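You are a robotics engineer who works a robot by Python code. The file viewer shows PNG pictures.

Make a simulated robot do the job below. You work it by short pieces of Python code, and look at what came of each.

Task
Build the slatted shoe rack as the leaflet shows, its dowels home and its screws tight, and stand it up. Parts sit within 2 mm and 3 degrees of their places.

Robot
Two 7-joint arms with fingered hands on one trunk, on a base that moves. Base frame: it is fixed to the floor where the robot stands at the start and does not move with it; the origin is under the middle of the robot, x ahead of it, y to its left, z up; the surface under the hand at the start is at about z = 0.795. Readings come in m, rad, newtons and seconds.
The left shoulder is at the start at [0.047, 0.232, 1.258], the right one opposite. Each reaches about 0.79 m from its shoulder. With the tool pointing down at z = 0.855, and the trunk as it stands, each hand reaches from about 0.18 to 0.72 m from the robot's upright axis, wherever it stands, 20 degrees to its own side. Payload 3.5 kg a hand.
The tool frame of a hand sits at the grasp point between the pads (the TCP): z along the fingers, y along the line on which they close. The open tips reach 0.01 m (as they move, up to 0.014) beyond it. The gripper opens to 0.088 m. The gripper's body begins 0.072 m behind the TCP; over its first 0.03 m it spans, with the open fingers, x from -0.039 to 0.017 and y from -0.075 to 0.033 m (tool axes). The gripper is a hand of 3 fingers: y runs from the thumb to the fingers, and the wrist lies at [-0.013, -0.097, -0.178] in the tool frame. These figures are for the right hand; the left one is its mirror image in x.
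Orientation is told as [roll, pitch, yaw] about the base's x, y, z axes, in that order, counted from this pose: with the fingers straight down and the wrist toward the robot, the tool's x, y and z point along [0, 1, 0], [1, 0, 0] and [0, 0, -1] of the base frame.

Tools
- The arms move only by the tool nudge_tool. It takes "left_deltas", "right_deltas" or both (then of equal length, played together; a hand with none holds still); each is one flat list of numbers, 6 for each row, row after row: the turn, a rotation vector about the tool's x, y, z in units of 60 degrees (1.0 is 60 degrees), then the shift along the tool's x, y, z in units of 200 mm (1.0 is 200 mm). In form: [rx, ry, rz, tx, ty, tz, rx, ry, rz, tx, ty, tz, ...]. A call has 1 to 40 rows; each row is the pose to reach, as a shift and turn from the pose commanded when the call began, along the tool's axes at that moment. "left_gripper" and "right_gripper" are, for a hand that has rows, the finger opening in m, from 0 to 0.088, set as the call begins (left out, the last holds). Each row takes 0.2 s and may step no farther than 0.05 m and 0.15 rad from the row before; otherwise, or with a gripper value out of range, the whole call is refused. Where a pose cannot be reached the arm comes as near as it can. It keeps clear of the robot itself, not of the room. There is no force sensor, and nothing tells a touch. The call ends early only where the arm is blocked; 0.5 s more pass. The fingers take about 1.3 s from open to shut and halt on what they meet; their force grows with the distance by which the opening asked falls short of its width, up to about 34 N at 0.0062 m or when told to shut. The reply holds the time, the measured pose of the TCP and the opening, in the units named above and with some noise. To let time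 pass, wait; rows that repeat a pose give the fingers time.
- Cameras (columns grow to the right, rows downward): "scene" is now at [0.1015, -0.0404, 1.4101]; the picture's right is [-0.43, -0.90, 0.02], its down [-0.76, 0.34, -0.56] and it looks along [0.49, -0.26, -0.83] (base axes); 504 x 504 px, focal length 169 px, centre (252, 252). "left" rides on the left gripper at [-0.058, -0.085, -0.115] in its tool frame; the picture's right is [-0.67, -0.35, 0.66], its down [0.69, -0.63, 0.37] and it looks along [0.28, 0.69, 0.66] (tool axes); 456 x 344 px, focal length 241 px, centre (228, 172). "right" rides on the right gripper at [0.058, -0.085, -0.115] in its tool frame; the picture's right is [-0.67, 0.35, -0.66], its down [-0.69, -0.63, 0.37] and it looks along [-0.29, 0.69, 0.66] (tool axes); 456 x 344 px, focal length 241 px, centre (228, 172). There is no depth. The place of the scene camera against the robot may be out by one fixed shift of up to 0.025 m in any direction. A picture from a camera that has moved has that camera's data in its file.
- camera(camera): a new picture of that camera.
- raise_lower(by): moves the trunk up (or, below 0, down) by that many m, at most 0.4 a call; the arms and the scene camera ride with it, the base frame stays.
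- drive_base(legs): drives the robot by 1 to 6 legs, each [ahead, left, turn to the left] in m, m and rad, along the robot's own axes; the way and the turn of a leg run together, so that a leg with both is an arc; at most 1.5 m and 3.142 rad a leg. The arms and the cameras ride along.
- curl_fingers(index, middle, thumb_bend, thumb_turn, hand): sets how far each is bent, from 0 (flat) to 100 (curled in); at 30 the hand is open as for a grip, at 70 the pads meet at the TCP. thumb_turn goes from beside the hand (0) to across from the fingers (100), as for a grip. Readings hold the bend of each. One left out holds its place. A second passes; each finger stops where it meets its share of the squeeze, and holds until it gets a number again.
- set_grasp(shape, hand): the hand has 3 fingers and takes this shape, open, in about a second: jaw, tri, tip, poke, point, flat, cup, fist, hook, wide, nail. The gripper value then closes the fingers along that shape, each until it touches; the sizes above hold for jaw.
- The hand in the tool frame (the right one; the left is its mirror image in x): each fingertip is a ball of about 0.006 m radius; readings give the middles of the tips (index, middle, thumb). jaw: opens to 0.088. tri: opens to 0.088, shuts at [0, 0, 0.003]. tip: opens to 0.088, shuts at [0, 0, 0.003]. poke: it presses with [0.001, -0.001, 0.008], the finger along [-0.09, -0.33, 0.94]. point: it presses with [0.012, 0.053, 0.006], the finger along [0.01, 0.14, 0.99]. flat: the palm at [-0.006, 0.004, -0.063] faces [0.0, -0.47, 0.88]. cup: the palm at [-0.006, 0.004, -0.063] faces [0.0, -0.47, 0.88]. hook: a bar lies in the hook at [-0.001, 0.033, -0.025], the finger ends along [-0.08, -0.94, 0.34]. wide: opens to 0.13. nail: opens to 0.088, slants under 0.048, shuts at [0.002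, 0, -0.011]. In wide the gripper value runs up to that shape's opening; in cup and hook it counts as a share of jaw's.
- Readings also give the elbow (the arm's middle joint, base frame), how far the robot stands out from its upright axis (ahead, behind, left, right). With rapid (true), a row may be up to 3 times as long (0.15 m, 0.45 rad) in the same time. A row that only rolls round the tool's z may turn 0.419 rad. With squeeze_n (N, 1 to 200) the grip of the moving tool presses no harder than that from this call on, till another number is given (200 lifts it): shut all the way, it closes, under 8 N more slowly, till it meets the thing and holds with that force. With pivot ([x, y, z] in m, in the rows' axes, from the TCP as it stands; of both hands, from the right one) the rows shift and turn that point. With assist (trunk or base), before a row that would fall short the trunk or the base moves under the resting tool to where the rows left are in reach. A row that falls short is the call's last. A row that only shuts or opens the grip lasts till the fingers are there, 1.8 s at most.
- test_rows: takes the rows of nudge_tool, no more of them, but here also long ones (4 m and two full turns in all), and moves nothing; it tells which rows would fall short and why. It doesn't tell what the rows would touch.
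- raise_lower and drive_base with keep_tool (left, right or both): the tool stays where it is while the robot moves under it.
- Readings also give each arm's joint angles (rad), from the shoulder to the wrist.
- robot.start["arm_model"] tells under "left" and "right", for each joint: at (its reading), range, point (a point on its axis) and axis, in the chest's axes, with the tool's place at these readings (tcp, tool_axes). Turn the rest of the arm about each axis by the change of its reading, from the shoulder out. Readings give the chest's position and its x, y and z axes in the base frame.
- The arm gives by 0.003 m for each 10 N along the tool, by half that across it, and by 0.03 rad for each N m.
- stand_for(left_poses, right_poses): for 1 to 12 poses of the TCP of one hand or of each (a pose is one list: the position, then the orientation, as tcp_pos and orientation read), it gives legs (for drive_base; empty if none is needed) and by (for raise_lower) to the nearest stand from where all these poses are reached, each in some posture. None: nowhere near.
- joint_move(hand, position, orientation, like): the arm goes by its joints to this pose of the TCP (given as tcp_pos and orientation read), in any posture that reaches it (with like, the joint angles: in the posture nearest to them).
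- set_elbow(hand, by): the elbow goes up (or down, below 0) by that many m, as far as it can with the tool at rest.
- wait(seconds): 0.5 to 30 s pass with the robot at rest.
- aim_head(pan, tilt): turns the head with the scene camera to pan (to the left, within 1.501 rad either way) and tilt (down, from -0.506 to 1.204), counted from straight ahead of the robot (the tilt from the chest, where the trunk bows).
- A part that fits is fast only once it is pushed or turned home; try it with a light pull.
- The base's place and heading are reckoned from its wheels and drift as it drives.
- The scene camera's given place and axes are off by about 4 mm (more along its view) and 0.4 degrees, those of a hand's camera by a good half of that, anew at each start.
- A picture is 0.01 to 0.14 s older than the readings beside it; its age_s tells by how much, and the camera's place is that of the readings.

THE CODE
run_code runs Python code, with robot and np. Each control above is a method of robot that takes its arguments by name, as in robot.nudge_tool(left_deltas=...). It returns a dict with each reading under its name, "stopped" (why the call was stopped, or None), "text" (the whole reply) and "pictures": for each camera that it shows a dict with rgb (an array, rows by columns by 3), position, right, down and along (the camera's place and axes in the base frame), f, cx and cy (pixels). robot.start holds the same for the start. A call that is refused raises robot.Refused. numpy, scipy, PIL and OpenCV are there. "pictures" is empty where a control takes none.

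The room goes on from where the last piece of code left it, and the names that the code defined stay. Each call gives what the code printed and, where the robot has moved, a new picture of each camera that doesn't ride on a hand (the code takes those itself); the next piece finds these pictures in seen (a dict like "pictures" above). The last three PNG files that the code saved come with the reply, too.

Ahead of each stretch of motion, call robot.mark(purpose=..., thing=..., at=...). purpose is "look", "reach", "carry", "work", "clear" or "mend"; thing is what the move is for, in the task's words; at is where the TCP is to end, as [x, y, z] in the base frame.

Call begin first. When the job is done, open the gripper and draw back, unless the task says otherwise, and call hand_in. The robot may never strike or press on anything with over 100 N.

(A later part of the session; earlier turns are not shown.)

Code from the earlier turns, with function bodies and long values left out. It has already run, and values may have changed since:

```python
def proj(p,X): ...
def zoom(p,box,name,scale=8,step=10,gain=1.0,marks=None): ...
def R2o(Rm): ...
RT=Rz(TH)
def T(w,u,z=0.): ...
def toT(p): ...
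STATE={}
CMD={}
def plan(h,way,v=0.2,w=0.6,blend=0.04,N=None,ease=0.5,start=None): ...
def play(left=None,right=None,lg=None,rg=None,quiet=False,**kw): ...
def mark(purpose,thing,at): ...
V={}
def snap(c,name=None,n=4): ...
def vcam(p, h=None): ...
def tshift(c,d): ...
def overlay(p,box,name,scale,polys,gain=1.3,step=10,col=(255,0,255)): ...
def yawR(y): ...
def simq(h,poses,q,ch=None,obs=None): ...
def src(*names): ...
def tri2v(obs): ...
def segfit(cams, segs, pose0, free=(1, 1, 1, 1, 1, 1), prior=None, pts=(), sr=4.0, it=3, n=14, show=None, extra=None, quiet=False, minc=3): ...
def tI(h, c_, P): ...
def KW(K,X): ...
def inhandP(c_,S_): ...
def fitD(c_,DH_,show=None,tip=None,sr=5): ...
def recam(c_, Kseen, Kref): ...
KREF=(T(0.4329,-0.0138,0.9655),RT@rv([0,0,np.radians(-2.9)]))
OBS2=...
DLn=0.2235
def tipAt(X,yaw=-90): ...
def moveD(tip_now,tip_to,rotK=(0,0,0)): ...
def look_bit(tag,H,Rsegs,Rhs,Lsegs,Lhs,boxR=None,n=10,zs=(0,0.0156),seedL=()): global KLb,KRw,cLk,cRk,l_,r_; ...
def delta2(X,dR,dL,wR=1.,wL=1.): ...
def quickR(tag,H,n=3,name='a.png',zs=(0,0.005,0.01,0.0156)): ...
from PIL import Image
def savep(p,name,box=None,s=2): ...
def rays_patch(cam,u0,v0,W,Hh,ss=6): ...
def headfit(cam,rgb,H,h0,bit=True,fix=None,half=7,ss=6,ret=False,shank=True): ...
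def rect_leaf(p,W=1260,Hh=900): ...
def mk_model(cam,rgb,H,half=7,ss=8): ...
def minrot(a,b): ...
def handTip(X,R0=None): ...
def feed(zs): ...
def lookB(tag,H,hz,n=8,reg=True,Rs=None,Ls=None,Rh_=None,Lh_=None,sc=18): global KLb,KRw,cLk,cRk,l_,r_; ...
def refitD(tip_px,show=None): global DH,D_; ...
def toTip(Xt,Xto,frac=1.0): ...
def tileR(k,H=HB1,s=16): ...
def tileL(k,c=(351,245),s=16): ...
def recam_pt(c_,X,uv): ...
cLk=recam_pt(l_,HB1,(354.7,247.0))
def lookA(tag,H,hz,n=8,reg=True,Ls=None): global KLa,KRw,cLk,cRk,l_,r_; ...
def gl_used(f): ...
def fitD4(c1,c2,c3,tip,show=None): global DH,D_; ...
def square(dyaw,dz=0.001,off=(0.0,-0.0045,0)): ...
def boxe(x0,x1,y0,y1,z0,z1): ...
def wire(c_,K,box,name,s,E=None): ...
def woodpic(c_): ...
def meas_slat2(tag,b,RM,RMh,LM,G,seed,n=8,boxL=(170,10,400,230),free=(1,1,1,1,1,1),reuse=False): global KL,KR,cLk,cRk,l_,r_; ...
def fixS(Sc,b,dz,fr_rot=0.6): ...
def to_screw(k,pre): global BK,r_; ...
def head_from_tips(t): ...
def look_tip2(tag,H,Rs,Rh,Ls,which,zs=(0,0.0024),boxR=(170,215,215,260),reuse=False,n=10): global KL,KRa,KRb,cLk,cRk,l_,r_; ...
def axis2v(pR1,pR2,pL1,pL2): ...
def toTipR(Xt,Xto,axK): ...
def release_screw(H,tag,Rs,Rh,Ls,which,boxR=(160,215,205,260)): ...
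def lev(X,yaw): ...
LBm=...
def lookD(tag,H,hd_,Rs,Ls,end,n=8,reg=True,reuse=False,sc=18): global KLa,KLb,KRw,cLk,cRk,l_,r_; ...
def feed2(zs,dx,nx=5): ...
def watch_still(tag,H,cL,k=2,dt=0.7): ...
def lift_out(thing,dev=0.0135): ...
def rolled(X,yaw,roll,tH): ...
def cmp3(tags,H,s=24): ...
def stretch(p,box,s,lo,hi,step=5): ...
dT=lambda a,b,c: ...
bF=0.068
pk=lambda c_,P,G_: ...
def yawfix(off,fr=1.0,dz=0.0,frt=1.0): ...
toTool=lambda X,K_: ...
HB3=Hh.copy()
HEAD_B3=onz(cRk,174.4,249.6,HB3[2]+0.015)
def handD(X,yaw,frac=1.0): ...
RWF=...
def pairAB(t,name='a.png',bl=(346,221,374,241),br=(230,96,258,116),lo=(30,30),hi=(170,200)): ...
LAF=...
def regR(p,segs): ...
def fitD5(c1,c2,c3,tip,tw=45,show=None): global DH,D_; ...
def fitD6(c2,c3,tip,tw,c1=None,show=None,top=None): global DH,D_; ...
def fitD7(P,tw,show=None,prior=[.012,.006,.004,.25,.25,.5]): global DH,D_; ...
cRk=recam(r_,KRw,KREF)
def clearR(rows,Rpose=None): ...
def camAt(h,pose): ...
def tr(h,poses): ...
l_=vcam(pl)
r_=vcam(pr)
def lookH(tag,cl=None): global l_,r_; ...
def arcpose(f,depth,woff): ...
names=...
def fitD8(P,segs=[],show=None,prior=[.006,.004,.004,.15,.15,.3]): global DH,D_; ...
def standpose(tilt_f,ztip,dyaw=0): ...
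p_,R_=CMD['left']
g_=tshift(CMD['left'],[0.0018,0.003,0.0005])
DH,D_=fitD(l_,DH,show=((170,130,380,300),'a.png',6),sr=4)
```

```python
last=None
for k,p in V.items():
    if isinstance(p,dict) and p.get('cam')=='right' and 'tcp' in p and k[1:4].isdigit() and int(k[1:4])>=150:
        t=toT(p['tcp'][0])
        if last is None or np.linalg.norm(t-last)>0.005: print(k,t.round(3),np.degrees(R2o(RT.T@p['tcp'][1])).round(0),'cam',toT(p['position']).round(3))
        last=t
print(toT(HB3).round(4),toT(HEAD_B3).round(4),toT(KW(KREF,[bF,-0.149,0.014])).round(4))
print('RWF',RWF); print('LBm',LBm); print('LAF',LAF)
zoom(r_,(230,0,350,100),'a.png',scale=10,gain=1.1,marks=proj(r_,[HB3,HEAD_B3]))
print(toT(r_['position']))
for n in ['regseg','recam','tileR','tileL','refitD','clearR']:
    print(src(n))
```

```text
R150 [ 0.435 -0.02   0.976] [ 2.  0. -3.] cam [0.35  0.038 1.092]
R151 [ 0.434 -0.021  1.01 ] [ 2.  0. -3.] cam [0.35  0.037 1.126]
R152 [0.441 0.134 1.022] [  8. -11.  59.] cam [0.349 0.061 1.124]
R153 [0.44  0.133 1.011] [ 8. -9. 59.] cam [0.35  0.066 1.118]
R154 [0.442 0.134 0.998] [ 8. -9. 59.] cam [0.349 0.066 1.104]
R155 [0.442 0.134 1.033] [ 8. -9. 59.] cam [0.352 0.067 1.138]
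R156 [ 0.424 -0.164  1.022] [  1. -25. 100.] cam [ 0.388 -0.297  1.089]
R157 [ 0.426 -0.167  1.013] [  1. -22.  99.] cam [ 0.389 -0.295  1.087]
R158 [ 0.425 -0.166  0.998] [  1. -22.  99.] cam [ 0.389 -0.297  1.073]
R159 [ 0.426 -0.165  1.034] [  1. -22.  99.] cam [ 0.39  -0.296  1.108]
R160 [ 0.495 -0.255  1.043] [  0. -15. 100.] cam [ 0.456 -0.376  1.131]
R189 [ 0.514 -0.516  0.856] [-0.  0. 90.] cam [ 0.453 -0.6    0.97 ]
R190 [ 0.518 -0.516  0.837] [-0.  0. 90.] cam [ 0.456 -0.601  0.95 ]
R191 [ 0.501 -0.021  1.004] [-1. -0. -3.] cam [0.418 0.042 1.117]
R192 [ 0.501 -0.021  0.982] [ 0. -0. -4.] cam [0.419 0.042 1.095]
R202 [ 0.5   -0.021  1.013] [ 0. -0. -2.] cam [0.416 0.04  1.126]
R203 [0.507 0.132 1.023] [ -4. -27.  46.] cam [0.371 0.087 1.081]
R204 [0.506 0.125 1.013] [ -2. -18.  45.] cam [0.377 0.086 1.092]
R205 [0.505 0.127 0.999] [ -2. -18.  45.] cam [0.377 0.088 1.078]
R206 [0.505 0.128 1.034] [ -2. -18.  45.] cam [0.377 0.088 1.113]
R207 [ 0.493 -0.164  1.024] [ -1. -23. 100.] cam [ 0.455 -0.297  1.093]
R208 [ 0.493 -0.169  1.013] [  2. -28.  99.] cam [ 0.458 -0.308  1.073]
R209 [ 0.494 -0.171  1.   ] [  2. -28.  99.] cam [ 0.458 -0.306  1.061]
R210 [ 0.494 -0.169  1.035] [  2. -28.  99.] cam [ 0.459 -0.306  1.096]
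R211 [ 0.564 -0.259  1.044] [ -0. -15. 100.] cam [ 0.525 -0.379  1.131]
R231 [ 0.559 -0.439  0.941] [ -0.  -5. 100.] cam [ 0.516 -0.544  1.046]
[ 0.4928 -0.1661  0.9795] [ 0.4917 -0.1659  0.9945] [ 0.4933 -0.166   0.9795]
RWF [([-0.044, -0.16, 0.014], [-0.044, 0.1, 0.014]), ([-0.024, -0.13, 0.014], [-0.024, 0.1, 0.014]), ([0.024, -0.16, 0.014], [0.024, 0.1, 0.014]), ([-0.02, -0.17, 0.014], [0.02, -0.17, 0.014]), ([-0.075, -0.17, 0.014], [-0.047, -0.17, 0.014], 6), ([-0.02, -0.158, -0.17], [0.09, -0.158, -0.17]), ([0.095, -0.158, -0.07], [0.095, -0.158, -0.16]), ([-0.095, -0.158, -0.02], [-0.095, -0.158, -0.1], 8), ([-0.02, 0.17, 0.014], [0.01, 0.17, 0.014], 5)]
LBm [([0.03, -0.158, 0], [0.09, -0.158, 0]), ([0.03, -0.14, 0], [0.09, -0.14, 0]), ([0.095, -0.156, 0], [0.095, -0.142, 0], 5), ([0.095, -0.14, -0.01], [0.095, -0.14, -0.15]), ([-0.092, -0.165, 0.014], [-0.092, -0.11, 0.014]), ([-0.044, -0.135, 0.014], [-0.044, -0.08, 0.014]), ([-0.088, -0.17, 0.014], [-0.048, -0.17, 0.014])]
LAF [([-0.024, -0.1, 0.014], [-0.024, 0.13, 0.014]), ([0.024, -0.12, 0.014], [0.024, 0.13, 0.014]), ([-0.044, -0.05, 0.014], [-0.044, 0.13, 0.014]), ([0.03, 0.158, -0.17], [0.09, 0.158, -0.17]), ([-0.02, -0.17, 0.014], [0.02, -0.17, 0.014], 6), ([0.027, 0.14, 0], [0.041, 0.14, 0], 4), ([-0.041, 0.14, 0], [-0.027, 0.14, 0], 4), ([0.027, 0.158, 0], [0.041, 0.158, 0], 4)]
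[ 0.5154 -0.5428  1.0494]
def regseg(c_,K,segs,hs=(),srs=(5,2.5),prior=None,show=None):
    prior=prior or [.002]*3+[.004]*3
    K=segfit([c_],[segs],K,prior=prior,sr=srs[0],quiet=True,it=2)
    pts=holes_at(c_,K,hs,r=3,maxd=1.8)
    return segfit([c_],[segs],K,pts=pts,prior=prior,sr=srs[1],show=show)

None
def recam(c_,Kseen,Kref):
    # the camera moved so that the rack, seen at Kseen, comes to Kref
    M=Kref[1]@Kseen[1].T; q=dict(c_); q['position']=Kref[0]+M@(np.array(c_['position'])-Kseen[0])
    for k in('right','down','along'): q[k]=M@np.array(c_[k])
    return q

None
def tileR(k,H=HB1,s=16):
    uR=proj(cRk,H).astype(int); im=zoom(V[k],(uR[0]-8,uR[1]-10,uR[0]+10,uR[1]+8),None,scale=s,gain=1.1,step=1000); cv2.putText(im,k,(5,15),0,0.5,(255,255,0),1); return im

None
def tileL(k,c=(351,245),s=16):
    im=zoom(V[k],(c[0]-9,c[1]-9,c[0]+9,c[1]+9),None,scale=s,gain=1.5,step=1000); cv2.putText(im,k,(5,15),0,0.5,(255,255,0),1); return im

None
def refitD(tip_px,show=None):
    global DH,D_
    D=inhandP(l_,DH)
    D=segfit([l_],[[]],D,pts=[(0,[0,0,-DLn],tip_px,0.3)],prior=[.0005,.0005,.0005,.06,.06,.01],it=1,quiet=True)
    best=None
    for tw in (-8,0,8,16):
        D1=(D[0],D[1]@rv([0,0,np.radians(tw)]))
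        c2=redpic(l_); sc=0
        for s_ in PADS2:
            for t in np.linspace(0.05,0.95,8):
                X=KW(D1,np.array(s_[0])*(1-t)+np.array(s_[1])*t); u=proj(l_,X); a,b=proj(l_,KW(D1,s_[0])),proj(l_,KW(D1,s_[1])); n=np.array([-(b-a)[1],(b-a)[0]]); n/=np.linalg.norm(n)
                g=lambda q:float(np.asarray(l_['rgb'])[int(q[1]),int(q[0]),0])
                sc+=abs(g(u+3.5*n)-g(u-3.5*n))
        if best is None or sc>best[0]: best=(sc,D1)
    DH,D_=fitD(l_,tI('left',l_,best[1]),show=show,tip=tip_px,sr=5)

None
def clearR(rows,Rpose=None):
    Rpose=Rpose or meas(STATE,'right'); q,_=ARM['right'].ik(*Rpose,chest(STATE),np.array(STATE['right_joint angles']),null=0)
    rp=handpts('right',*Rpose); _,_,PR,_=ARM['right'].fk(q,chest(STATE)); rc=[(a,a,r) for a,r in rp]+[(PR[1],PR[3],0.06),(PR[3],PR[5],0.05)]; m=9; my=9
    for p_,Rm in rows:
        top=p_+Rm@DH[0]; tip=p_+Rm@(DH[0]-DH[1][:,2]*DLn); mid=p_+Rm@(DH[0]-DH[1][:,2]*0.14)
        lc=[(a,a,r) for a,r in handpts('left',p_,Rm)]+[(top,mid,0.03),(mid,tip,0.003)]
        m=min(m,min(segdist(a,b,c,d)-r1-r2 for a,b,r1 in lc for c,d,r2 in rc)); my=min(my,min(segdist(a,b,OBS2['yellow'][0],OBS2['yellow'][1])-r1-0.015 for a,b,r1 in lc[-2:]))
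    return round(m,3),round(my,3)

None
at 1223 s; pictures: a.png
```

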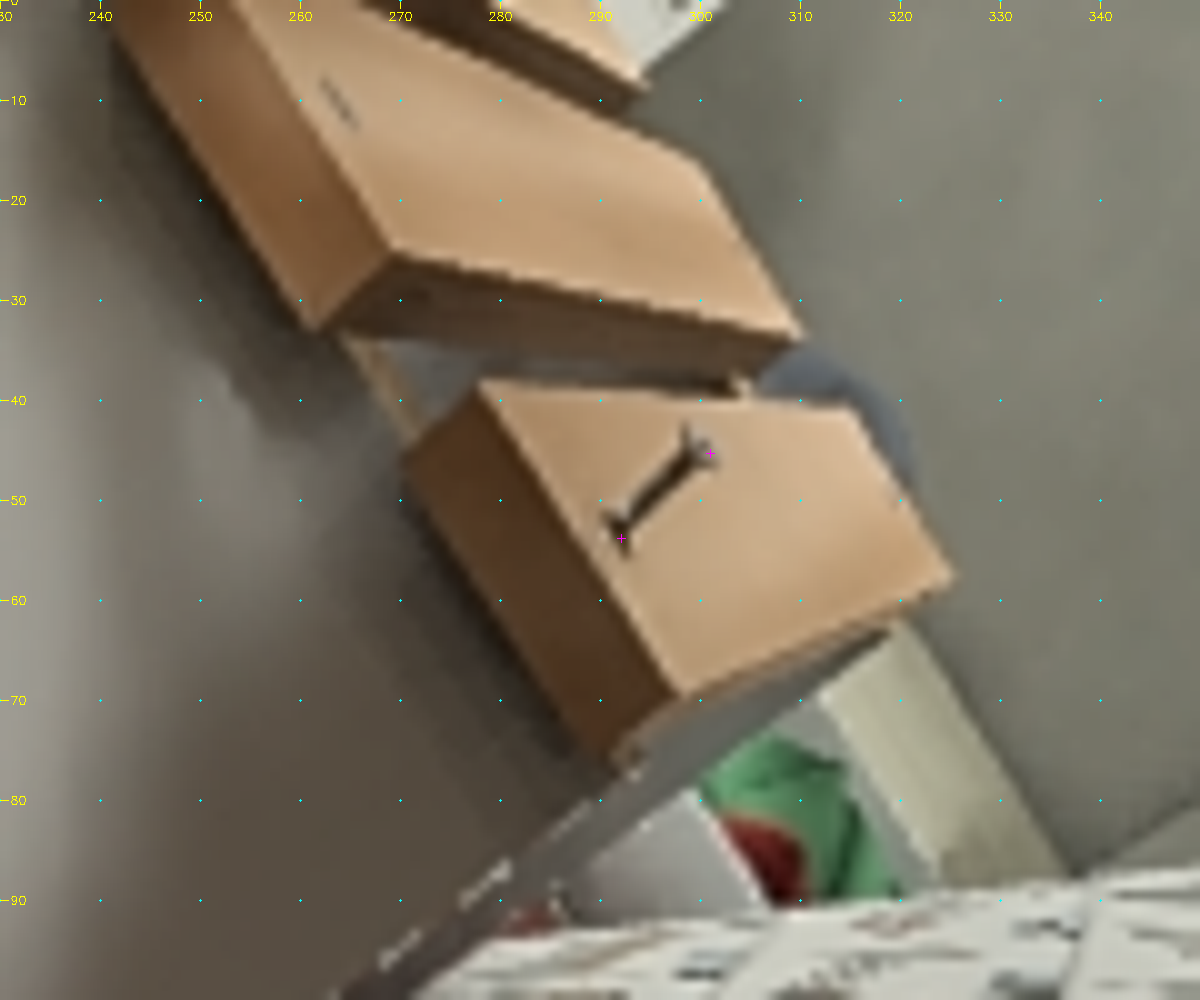

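```python
p_,R_=CMD['left']
way=[(p_+[0,0,0.075],R_),handD(T(0.418,-0.352,0.955),-92),handD(T(0.46,-0.275,1.02),-96),handD(T(0.488,-0.185,1.019),-100),handD(HEAD_B3+[0,0,0.012],-100)]
rows=plan('left',way,v=0.17,blend=0.03); print(len(rows))
for r in rows: print(toT(r[0]+r[1]@(DH[0]-DH[1][:,2]*DLn)).round(3),end=' ')
print(); print(clearR(rows)); print(simq('left',rows,STATE['left_joint angles'],obs=OBS2))
print(robot.test_rows(left_deltas=tr('left',rows))['text'][:200])
```

```text
14
[ 0.4   -0.37   0.806] [ 0.4   -0.37   0.826] [ 0.4   -0.37   0.857] [ 0.404 -0.366  0.89 ] [ 0.411 -0.359  0.922] [ 0.419 -0.349  0.952] [ 0.431 -0.328  0.975] [ 0.444 -0.305  0.995] [ 0.456 -0.28   1.013] [ 0.468 -0.25   1.02 ] [ 0.478 -0.218  1.019] [ 0.487 -0.189  1.017] [ 0.491 -0.171  1.01 ] [ 0.492 -0.166  1.006] 
(np.float64(0.102), np.float64(0.035))
(array([ 2.241 ,  0.65  , -1.5838,  1.1733, -0.9045,  1.521 ,  1.6971]), {'e': 0.0, 'm': 0.432, 'yellow': 0.034, 'A': 0.253, 'B': 0.154, 'leaf': 0.211, 'body': 0.152}, array([0.31, 0.11, 1.32]))
every row is in reach
left fingertips at the last pose, as now bent (base frame): [[0.402, -0.325, 1.179], [0.416, -0.33, 1.18], [0.434, -0.279, 1.18]]
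at 1223 s; pictures: scene
```

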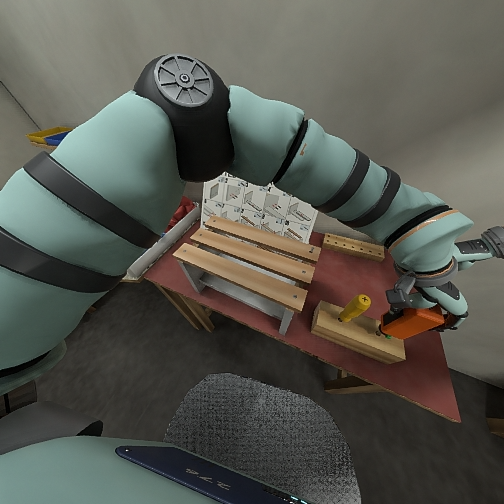

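```python
way[0]=(p_+[0,0,0.09],R_)
rows=plan('left',way,N=17,blend=0.03)
mark('carry','driver to the last screw',way[-1][0])
play(left=rows)
pl=snap('left','L238',n=8); pr=snap('right','R238',n=8); l_=vcam(pl); r_=vcam(pr)
print(STATE['left_fingertips'])
Image.fromarray(np.hstack([np.clip(np.asarray(pl['rgb'])*1.3,0,255).astype(np.uint8),np.asarray(pr['rgb']).astype(np.uint8)])).resize((1824,688),Image.BICUBIC).save('a.png')
overlay(l_,(220,170,400,320),'b.png',7,pk(l_,inhandP(l_,DH),[(names['c1'],names['c2']),(names['c2'],names['c3']),(names['c3'],names['c4']),([0,0,-0.14],[0,0,-DLn])]),step=10)
```

```text
left t=1227.3 T [ 0.4915 -0.167   1.1827] rpy [   0.5   -0.1 -100.1] dev mm [-0.4  0.8 -0.5] deg [ 0.22 -0.03 -0.11] grip 0.0361 elb [0.3  0.12 1.32] q [ 2.25  0.66 -1.59  1.19 -0.9   1.52  1.7 ] 
[[-0.0077, 0.0235, 0.0032], [0.0066, 0.0242, 0.0029], [0.0005, -0.0269, 0.0031]]
at 1227 s; pictures: scene, a.png, b.png
```

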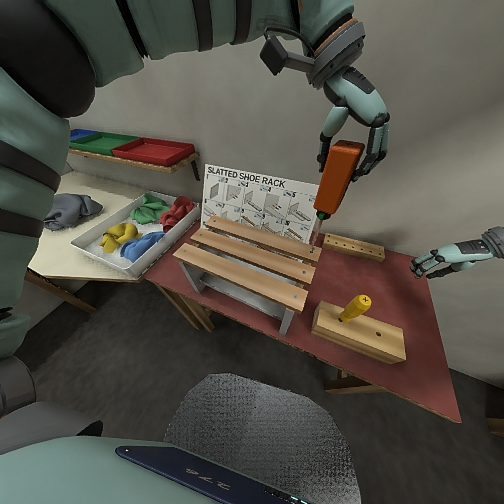

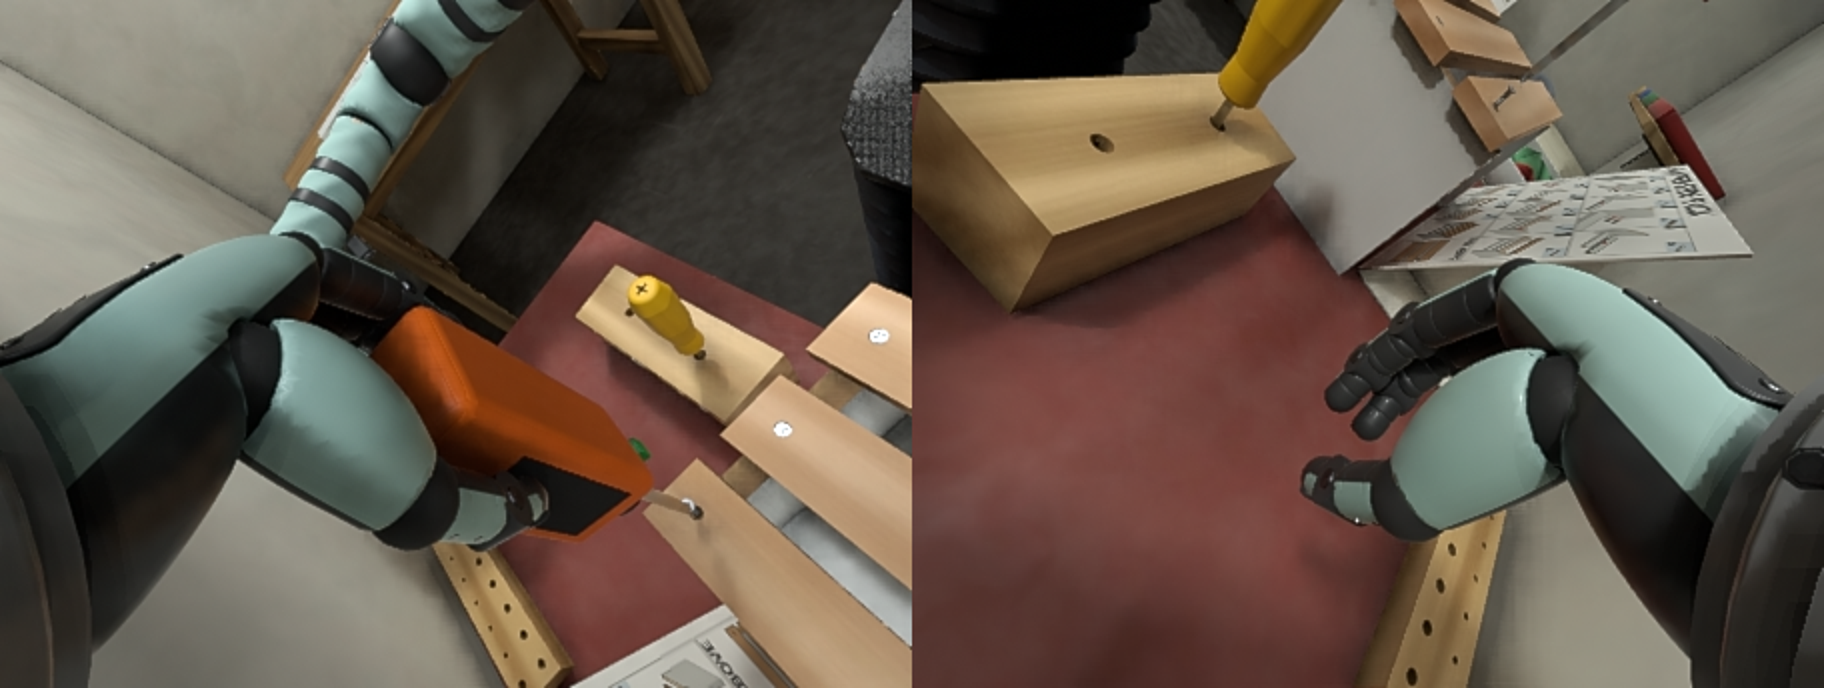

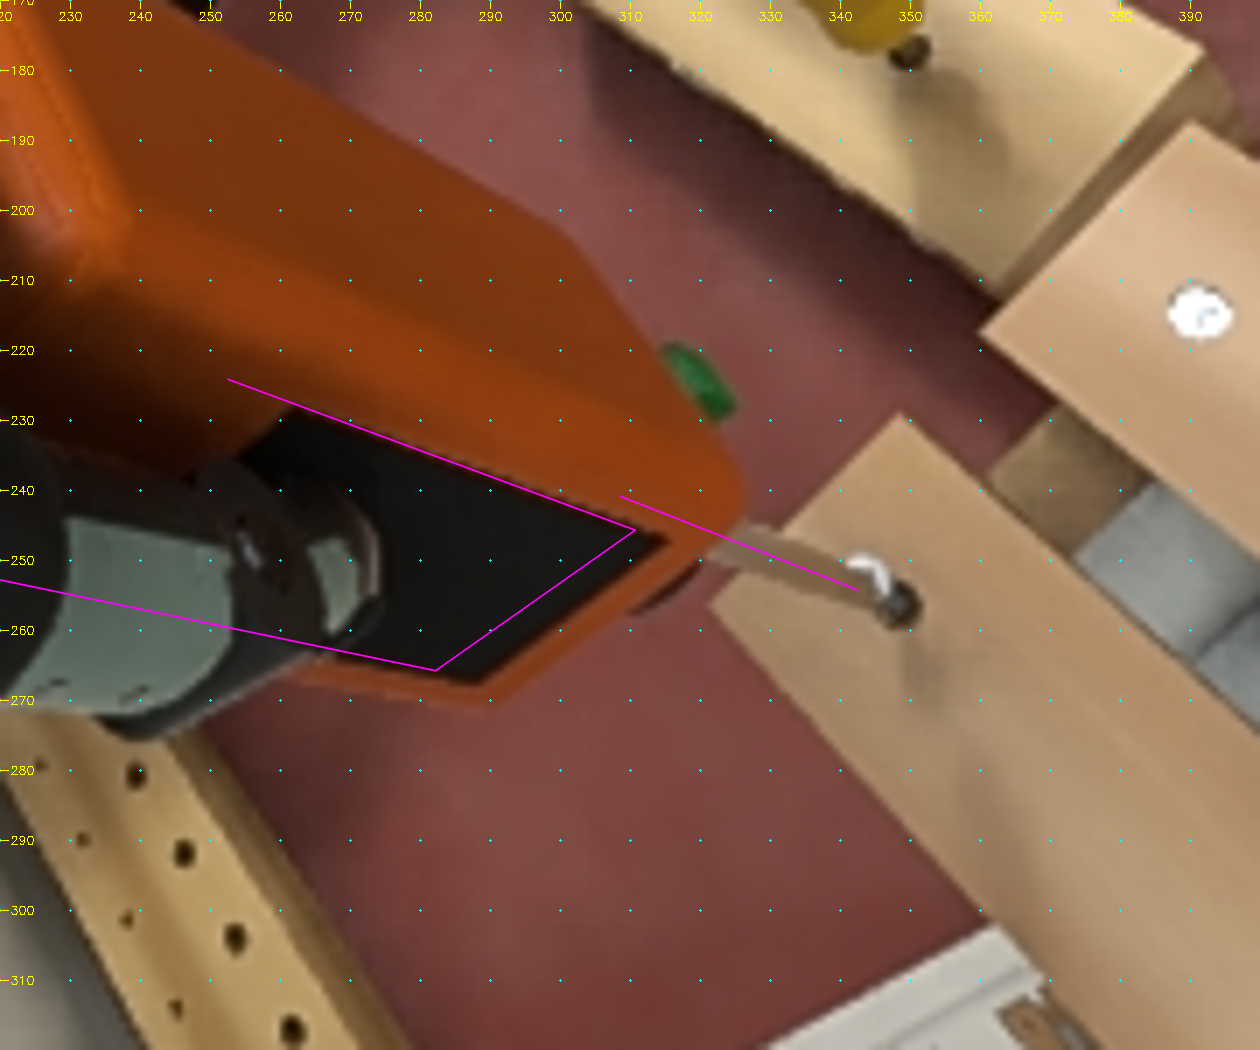

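```python
fitD4((261.5,228.5),(315.8,247.2),(288.6,268.2),(345.2,254.8),show=((220,170,400,320),'b.png',5))
RWD=[([0.047,-0.17,0.014],[0.089,-0.17,0.014]),([0.047,-0.17,0.0],[0.089,-0.17,0.0]),([0.044,-0.16,0.014],[0.044,-0.05,0.014]),([0.092,-0.165,0.014],[0.092,0.05,0.014]),([-0.015,-0.17,0.014],[0.021,-0.17,0.014]),([0.024,-0.16,0.014],[0.024,0.15,0.014]),([-0.02,0.17,0.014],[0.02,0.17,0.014],6),([0.06,0.17,0.014],[0.088,0.17,0.014],5),([0.095,-0.158,-0.05],[0.095,-0.158,-0.16]),([0.03,-0.158,-0.17],[0.09,-0.158,-0.17]),([-0.044,-0.12,0.014],[-0.044,0.14,0.014])]
LBF=[([-0.024,-0.165,0.014],[-0.024,-0.09,0.014]),([0.024,-0.165,0.014],[0.024,-0.06,0.014]),([-0.044,-0.165,0.014],[-0.044,-0.11,0.014]),([-0.02,-0.17,0.014],[0.02,-0.17,0.014]),([-0.088,-0.17,0.014],[-0.048,-0.17,0.014]),([0.092,-0.165,0.014],[0.092,-0.02,0.014]),([0.044,-0.165,0.014],[0.044,-0.04,0.014]),([0.047,-0.17,0.014],[0.064,-0.17,0.014],5),([0.082,-0.17,0.014],[0.09,-0.17,0.014],3)]
Kr=segfit([r_],[RWD],KREF,prior=[.003]*3+[.005]*3,sr=3.5,it=2); Kr=segfit([r_],[RWD],Kr,prior=[.002]*3+[.004]*3,sr=2,it=2)
Kl=segfit([l_],[LBF],KREF,prior=[.003]*3+[.005]*3,sr=4,it=2); Kl=segfit([l_],[LBF],Kl,prior=[.002]*3+[.004]*3,sr=2,it=2)
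overlay(r_,(150,0,350,150),'a.png',6,pk(r_,Kr,[(s[0],s[1]) for s in RWD]),step=20)
overlay(l_,(300,130,456,344),'c.png',5,pk(l_,Kl,[(s[0],s[1]) for s in LBF]),step=20)
```

```text
fit T [ 0.4922 -0.1648  1.2213] d mm [ 0.  -0.1 -0.2] deg [ 0.03  0.02 -0.05] sd [0.2  0.49 0.71 0.15 0.13 0.28] | 0:4 -0.08/0.54 0:6 0.02/0.06 0:10 0.01/0.13 1:10 0.27/0.78 | pts [[-0.3, 0.2]]
top in tool [ 0.0007 -0.0022 -0.0386] axis in tool [-0.012 -0.001  1.   ] twist -1.1 axis T [0.004 0.001 1.   ] tip T [ 0.4914 -0.165   0.9978] px [344.9 255. ]
fit T [ 0.4322 -0.0143  0.9648] d mm [-0.7 -0.5 -0.7] deg [-0.09 -0.19 -0.16] sd [0.21 0.35 0.13 0.03 0.07 0.09] | 0:14 0.08/0.07 0:14 0.14/0.30 0:14 -0.31/0.15 0:14 -0.08/0.63 0:11 -0.14/0.08 0:14 0.09/0.05 0:6 -0.04/0.07 0:5 0.17/0.08 0:14 -0.16/0.19 0:14 -0.09/0.08 0:3 0.03/0.09 | pts []
fit T [ 0.4321 -0.0144  0.9648] d mm [-0. -0. -0.] deg [ 0.   -0.02 -0.01] sd [0.19 0.35 0.13 0.03 0.07 0.08] | 0:14 0.05/0.08 0:14 0.15/0.31 0:14 -0.30/0.14 0:14 -0.10/0.51 0:11 -0.20/0.09 0:14 0.10/0.05 0:6 -0.10/0.09 0:5 0.20/0.07 0:14 -0.20/0.18 0:14 -0.06/0.07 0:3 -0.00/0.08 | pts []
fit T [ 0.4321 -0.0158  0.964 ] d mm [-0.8 -2.  -1.5] deg [ 0.1  -0.33  0.24] sd [0.2  0.16 0.79 0.29 0.27 0.1 ] | 0:11 -0.40/0.08 0:12 0.18/0.07 0:11 0.21/0.06 0:14 0.01/0.09 0:14 -0.01/0.12 0:8 0.06/0.18 0:11 -0.33/0.49 0:5 0.01/0.00 0:3 0.02/0.13 | pts []
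fit T [ 0.432  -0.0158  0.964 ] d mm [-0.1 -0.   0.1] deg [ 0.05 -0.11  0.03] sd [0.17 0.16 0.64 0.22 0.2  0.08] | 0:11 -0.39/0.06 0:12 0.21/0.07 0:11 0.21/0.08 0:14 -0.00/0.09 0:14 -0.00/0.12 0:8 0.06/0.18 0:11 -0.39/0.48 0:5 0.00/0.00 0:3 0.10/0.14 | pts []
at 1227 s; pictures: b.png, a.png, c.png
```

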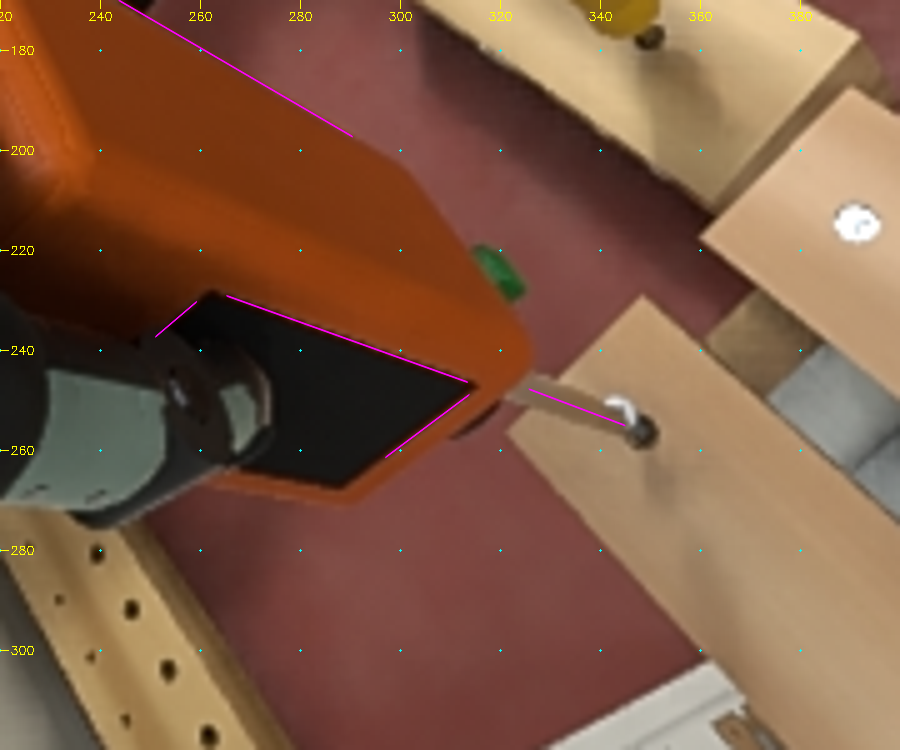

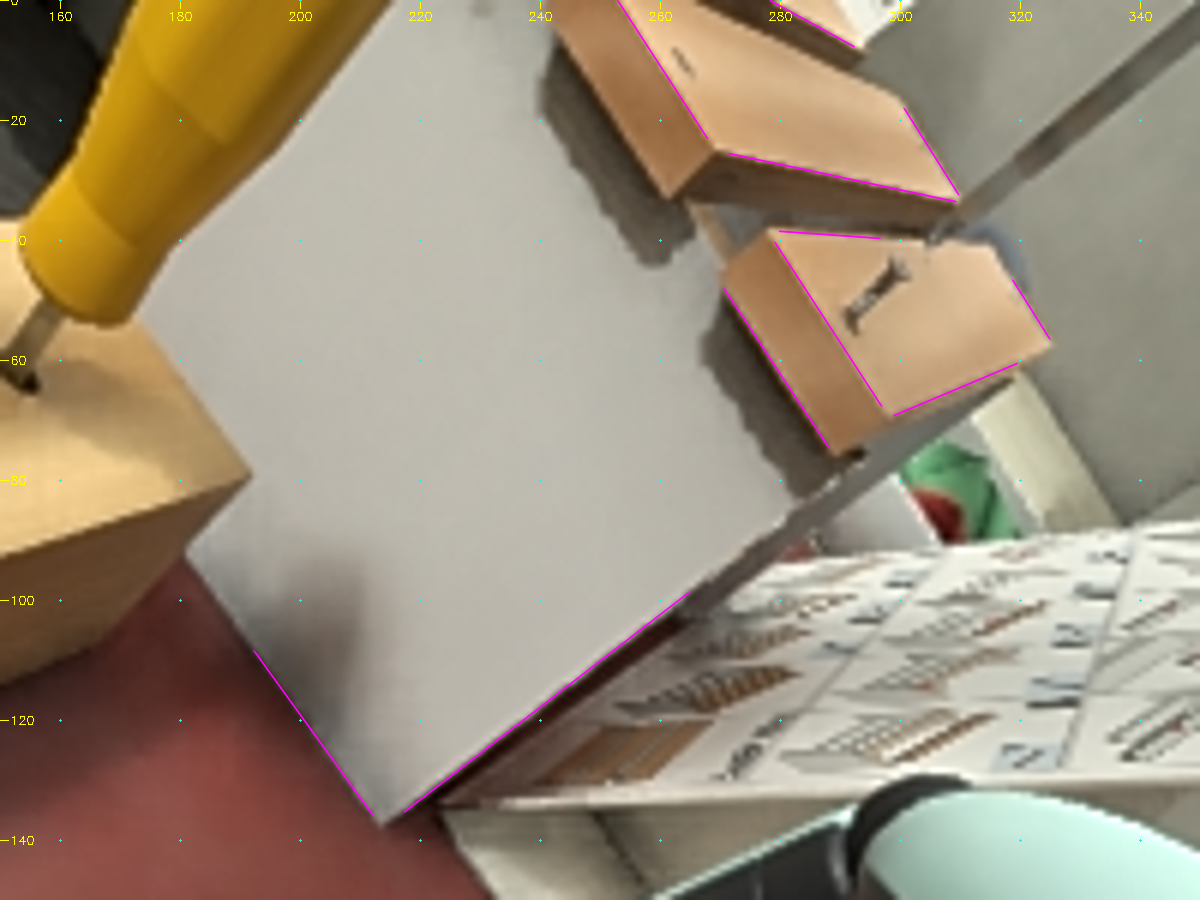

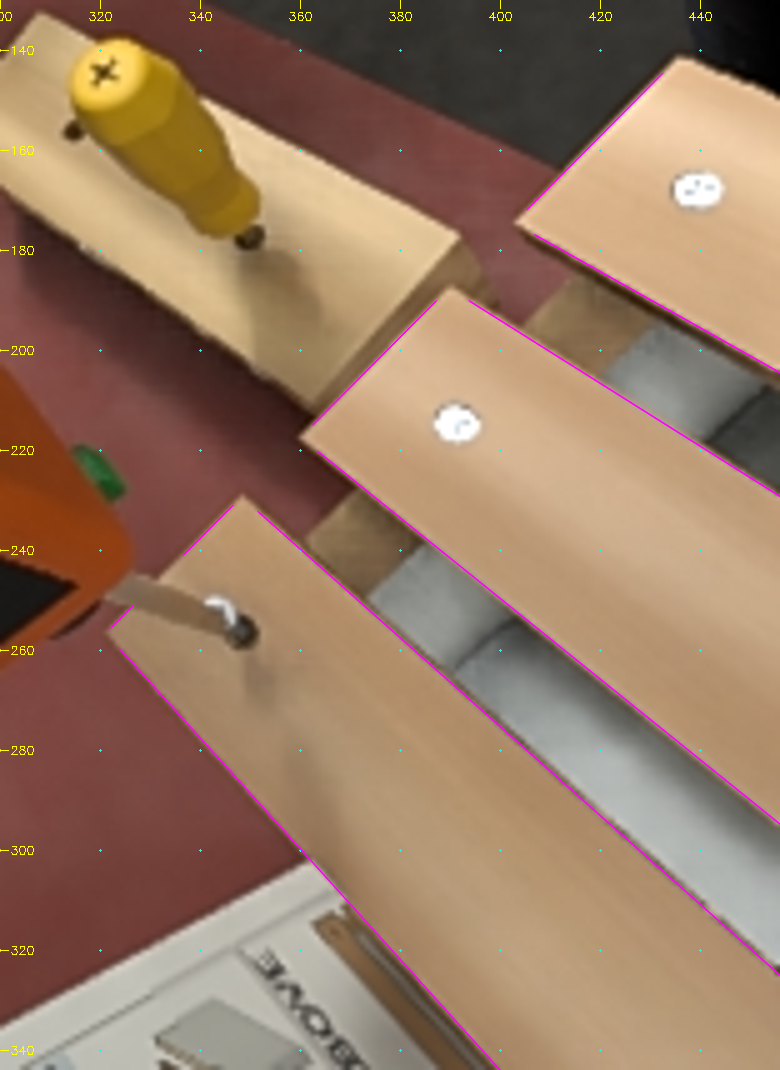

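```python
KRw=Kr; KLb=Kl
def lookE(tag,reuse=False,sc=22,n=8):
    global r_,l_,KLb,cLk,KRw,cRk
    if not reuse: pr=snap('right','R'+tag,n=n); pl=snap('left','L'+tag,n=n); r_=vcam(pr); l_=vcam(pl)
    KRw=segfit([r_],[RWD],KRw,prior=[.002]*3+[.004]*3,sr=3,it=2,quiet=True); KRw=segfit([r_],[RWD],KRw,prior=[.002]*3+[.004]*3,sr=2,it=1,quiet=True); cRk=recam(r_,KRw,KREF)
    KLb=segfit([l_],[LBF],KLb,prior=[.002]*3+[.003]*3,sr=3.5,it=2,quiet=True); KLb=segfit([l_],[LBF],KLb,prior=[.002]*3+[.003]*3,sr=2,it=1); cLk=recam(l_,KLb,KREF)
    mk_=[AX3,AX3+[0,0,0.015]]
    uR=proj(cRk,AX3).astype(int); uL=proj(cLk,AX3).astype(int)
    a=zoom(r_,(uR[0]-7,uR[1]-22,uR[0]+22,uR[1]+7),None,scale=sc,gain=1.15,step=5,marks=proj(cRk,mk_)); b=zoom(l_,(uL[0]-19,uL[1]-17,uL[0]+10,uL[1]+12),None,scale=sc,gain=1.15,step=5,marks=proj(cLk,mk_))
    Image.fromarray(np.hstack([a,b])).save('a.png'); print('axis marks R',proj(cRk,mk_).round(1).tolist(),'L',proj(cLk,mk_).round(1).tolist(),STATE['left_fingertips'])
AX3=KW(KREF,[bF,-0.149,0.014])
lookE('238',reuse=True)
```

```text
fit T [ 0.432  -0.0158  0.9642] d mm [-0.   0.   0.1] deg [ 0.02 -0.04  0.01] sd [0.16 0.16 0.55 0.17 0.15 0.07] | 0:11 -0.39/0.08 0:12 0.30/0.09 0:11 0.20/0.09 0:14 -0.00/0.09 0:14 0.00/0.12 0:8 0.08/0.19 0:11 -0.41/0.48 0:5 -0.00/0.00 0:3 0.09/0.14 | pts []
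axis marks R [[291.6, 53.5], [300.9, 45.7]] L [[347.8, 256.5], [343.4, 254.6]] [[-0.0077, 0.0235, 0.0032], [0.0066, 0.0242, 0.0029], [0.0005, -0.0269, 0.0031]]
at 1227 s; pictures: a.png
```

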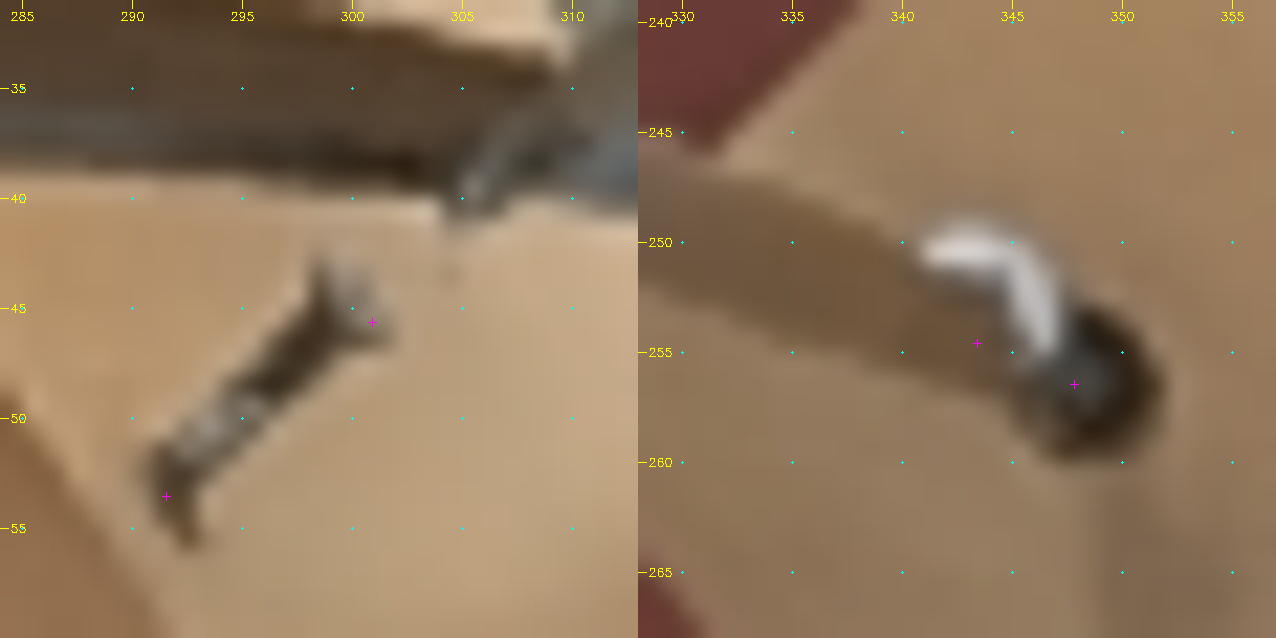

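```python
Xh3,e=tri2v([(cRk,(300.1,44.7)),(cLk,(343.3,253.1))]); print('head',toT(Xh3).round(4),e)
Xo,e=tri2v([(cRk,(291.9,53.3)),(cLk,(348.3,256.4))]); print('hole',toT(Xo).round(4),e)
Xt,e=tri2v([(cRk,(304.7,41.0)),(cLk,(344.9,254.9))]); print('tip',toT(Xt).round(4),e)
print('axis',toT(AX3).round(4))
tipm=D_[0]-D_[1][:,2]*DLn; M=KREF[1]@KLb[1].T; tipk=KREF[0]+M@(tipm-KLb[0]); print('model tip',toT(tipk).round(4),proj(cRk,tipk).round(1))
zoom(r_,(285,0,350,60),'b.png',scale=16,step=5,gain=1.2,marks=proj(cRk,[Xt,Xt+[0,0,0.02],Xt+[0,0,0.04],Xt+[0,0,0.06]]))
```

```text
head [ 0.4919 -0.1672  0.9945] [[0.1, 0.1], [0.1, -0.1]]
hole [ 0.493  -0.1656  0.9799] [[-0.1, -0.1], [-0.1, 0.2]]
tip [ 0.4916 -0.1627  1.0009] [[0.0, 0.0], [0.0, -0.0]]
axis [ 0.4933 -0.166   0.9795]
model tip [ 0.4919 -0.1632  0.9991] [303.6  42.2]
at 1227 s; pictures: b.png
```

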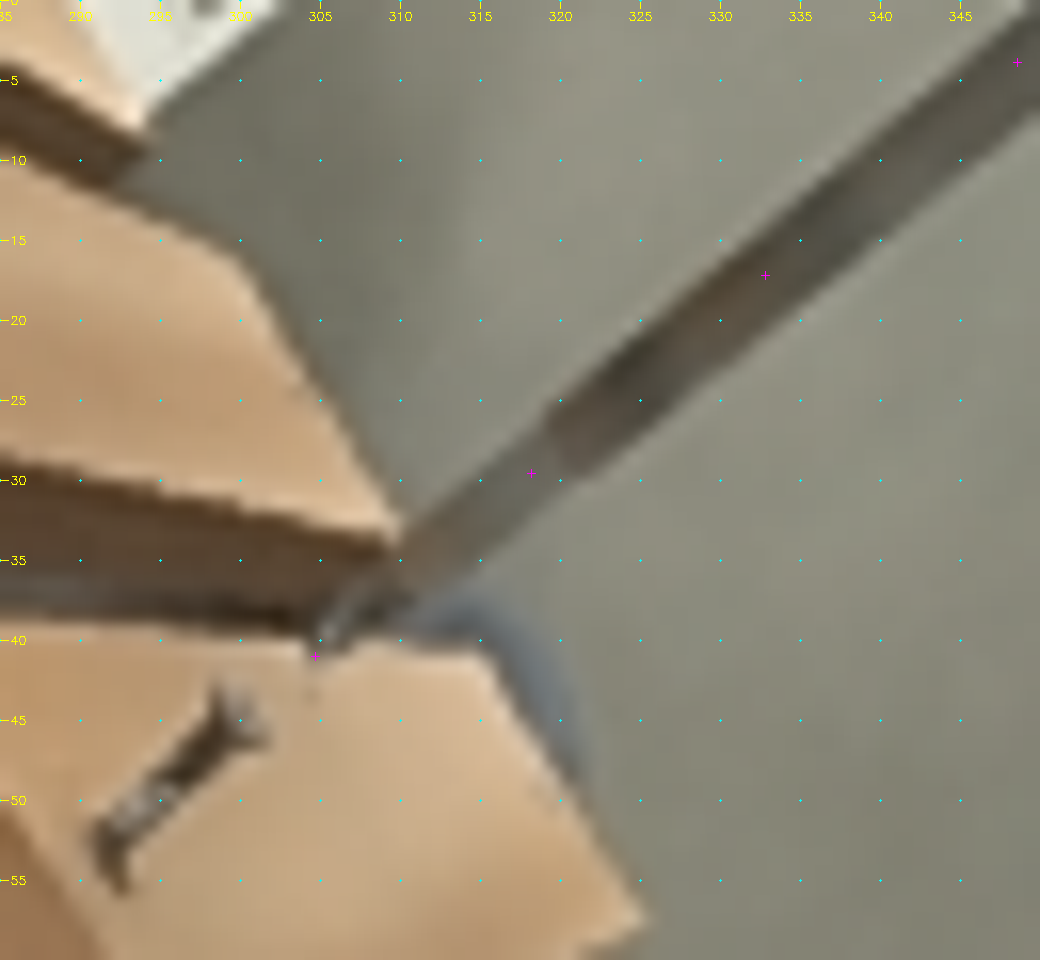

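```python
t_=toTip(Xt,Xh3+[0,0,0.0028],frac=0.0)
mark('reach','last screw',t_[0]-[0,0,0.004])
play(left=[(CMD['left'][0]*0.3+t_[0]*0.7+[0,0,0.001],t_[1]),t_]); lookE('239')
```

```text
left t=1228.0 T [ 0.4927 -0.1719  1.18  ] rpy [   0.5   -0.1 -100.1] dev mm [0.5 0.4 0.4] deg [ 0.15 -0.08 -0.11] grip 0.0361 elb [0.31 0.12 1.32] q [ 2.25  0.65 -1.58  1.18 -0.9   1.51  1.71] 
fit T [ 0.4321 -0.0161  0.9642] d mm [-0.1  0.   0. ] deg [-0.   -0.08  0.04] sd [0.17 0.16 0.56 0.17 0.17 0.07] | 0:10 -0.29/0.12 0:11 0.42/0.12 0:10 0.20/0.08 0:14 -0.11/0.06 0:14 0.03/0.05 0:7 0.08/0.20 0:11 -0.85/0.43 0:5 0.10/0.00 0:3 0.01/0.05 | pts []
axis marks R [[291.6, 53.5], [301.0, 45.6]] L [[350.7, 258.9], [346.4, 257.0]] [[-0.0077, 0.0235, 0.0032], [0.0066, 0.0242, 0.0029], [0.0005, -0.0269, 0.0031]]
at 1228 s; pictures: scene, a.png
```

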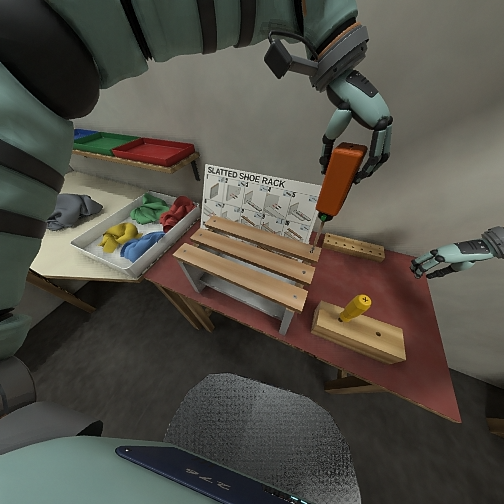

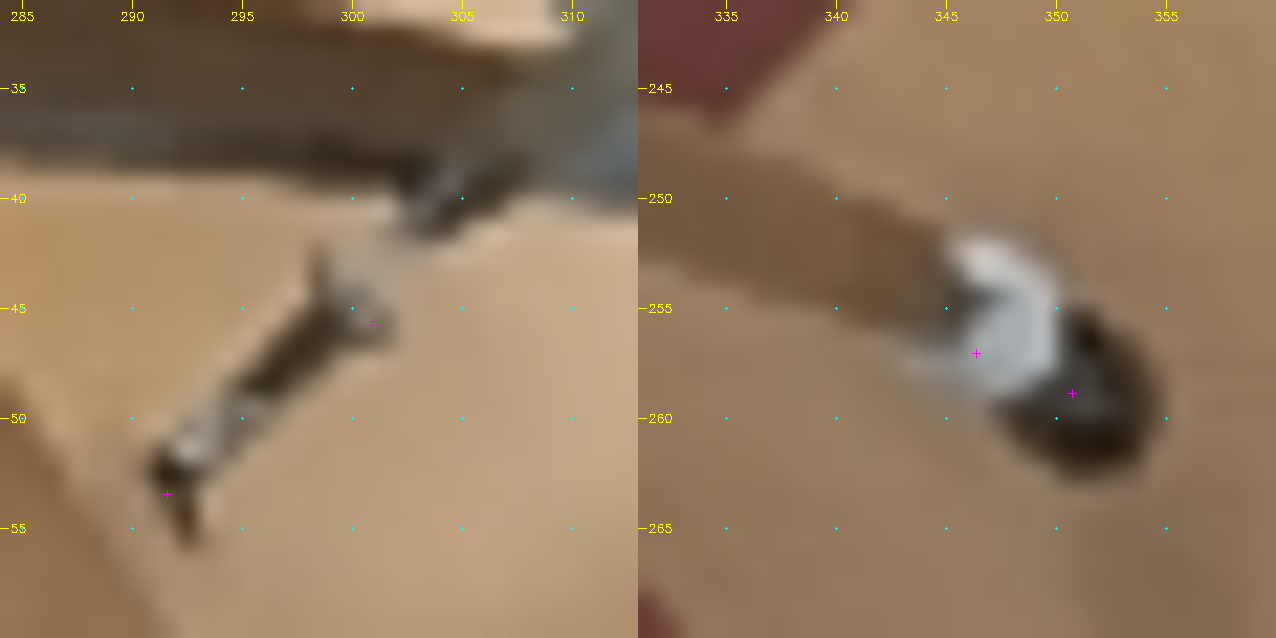

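```python
Xh3,e=tri2v([(cRk,(300.1,44.7)),(cLk,(346.3,255.5))]); print('head',toT(Xh3).round(4),e)
for tl in [(345.3,254.3),(345.8,254.6)]:
    Xt,e=tri2v([(cRk,(302.4,42.0)),(cLk,tl)]); print('tip',toT(Xt).round(4),e)
def shaftline(c_,cols,v0f,half=6,ch=None):
    # centre of the shaft across given columns
    a=np.asarray(c_['rgb']).astype(float); out=[]
    for u in cols:
        v0=int(v0f(u)); col=a[v0-half:v0+half+1,u].sum(1); g=np.diff(col); i=np.argmin(g); j=np.argmax(g)
        def sub(k): 
            k0,k1=max(k-1,0),min(k+2,len(g)); w=np.abs(g[k0:k1]); return (np.arange(k0,k1)*w).sum()/w.sum()
        out.append((u+0.5,v0-half+1+(sub(i)+sub(j))/2,abs(sub(i)-sub(j))))
    return np.array(out)
sR=shaftline(r_,range(322,346,2),lambda u:42-(u-302.4)*0.83,half=6); print(sR.round(1).tolist()); pR=np.polyfit(sR[:,0],sR[:,1],1); print('R line at 302.4',np.polyval(pR,302.4),pR)
sL=shaftline(l_,range(338,344),lambda u:254.3+(u-345.3)*0.35,half=5); print(sL.round(1).tolist())
print(proj(cLk,[Xh3,Xh3+[0,0,0.003],Xh3+[0,0,0.01],Xh3+[0,0,0.02],Xh3+[0,0,0.03]]).round(1),proj(cRk,[Xh3,Xh3+[0,0,0.003],Xh3+[0,0,0.03],Xh3+[0,0,0.05]]).round(1))
print(proj(cLk,Xh3+dT(0.001,0,0))-proj(cLk,Xh3),proj(cLk,Xh3+dT(0,0.001,0))-proj(cLk,Xh3),proj(cRk,Xh3+dT(0.001,0,0))-proj(cRk,Xh3))
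```

```text
head [ 0.4919 -0.1672  0.9944] [[0.1, 0.1], [0.1, -0.1]]
tip [ 0.4912 -0.1675  0.9985] [[0.1, 0.1], [0.1, -0.1]]
tip [ 0.4911 -0.1669  0.9984] [[0.1, 0.1], [0.1, -0.1]]
[[322.5, 25.3, 6.7], [324.5, 23.8, 6.8], [326.5, 22.1, 6.7], [328.5, 20.4, 6.8], [330.5, 18.8, 6.8], [332.5, 17.1, 6.9], [334.5, 15.5, 7.0], [336.5, 13.9, 6.7], [338.5, 12.3, 6.9], [340.5, 10.7, 7.2], [342.5, 9.0, 7.0], [344.5, 7.3, 7.4]]
R line at 302.4 41.70469385655642 [ -0.8156 288.3539]
[[338.5, 251.6, 6.5], [339.5, 252.2, 6.0], [340.5, 252.7, 5.8], [341.5, 253.0, 5.8], [342.5, 253.2, 5.8], [343.5, 253.9, 5.9]]
[[346.4 255.4]
 [345.5 255. ]
 [343.3 254. ]
 [340.1 252.6]
 [336.7 251.1]] [[300.2  44.8]
 [302.1  43.2]
 [320.5  27.6]
 [335.5  14.9]]
[-0.6005  0.6584] [0.74 0.67] [0.4162 0.6374]
at 1228 s; pictures: none, as the robot has not moved
```

```python
p_,R_=CMD['left']
play(left=[(p_+dT(0.0008,-0.0001,-0.001),R_),(p_+dT(0.0008,-0.0001,-0.003),R_)]); lookE('240')
def shafts():
    sR=shaftline(r_,range(322,346,2),lambda u:42-(u-302.4)*0.83,half=6); pR=np.polyfit(sR[:,0],sR[:,1],1)
    out=[]
    for z in (0.015,0.045,0.065):
        q=proj(cRk,AX3+[0,0,z]); out.append(round((np.polyval(pR,q[0])-q[1])/0.98,2))
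    print('shaft w offset from the axis (mm) at 15,45,65 mm',out)
shafts()
```

```text
left t=1228.6 T [ 0.493  -0.1702  1.1768] rpy [   0.5   -0.1 -100.1] dev mm [0.  2.2 0.2] deg [ 0.15 -0.08 -0.11] grip 0.0361 elb [0.3  0.11 1.32] q [ 2.24  0.65 -1.58  1.19 -0.9   1.5   1.71] 
fit T [ 0.4317 -0.0142  0.9637] d mm [-0.1 -0.  -0.1] deg [-0.01 -0.07  0.02] sd [0.17 0.15 0.55 0.17 0.17 0.07] | 0:9 -0.29/0.10 0:11 0.43/0.12 0:10 0.14/0.11 0:14 0.01/0.06 0:14 0.01/0.05 0:7 0.11/0.16 0:11 -0.84/0.41 0:5 0.01/0.00 0:3 -0.09/0.05 | pts []
axis marks R [[291.6, 53.4], [301.0, 45.5]] L [[350.4, 258.0], [346.0, 256.1]] [[-0.0077, 0.0235, 0.0032], [0.0066, 0.0242, 0.0029], [0.0005, -0.0269, 0.0031]]
shaft w offset from the axis (mm) at 15,45,65 mm [np.float64(-1.0), np.float64(-0.45), np.float64(-0.04)]
at 1229 s; pictures: scene, a.png
```

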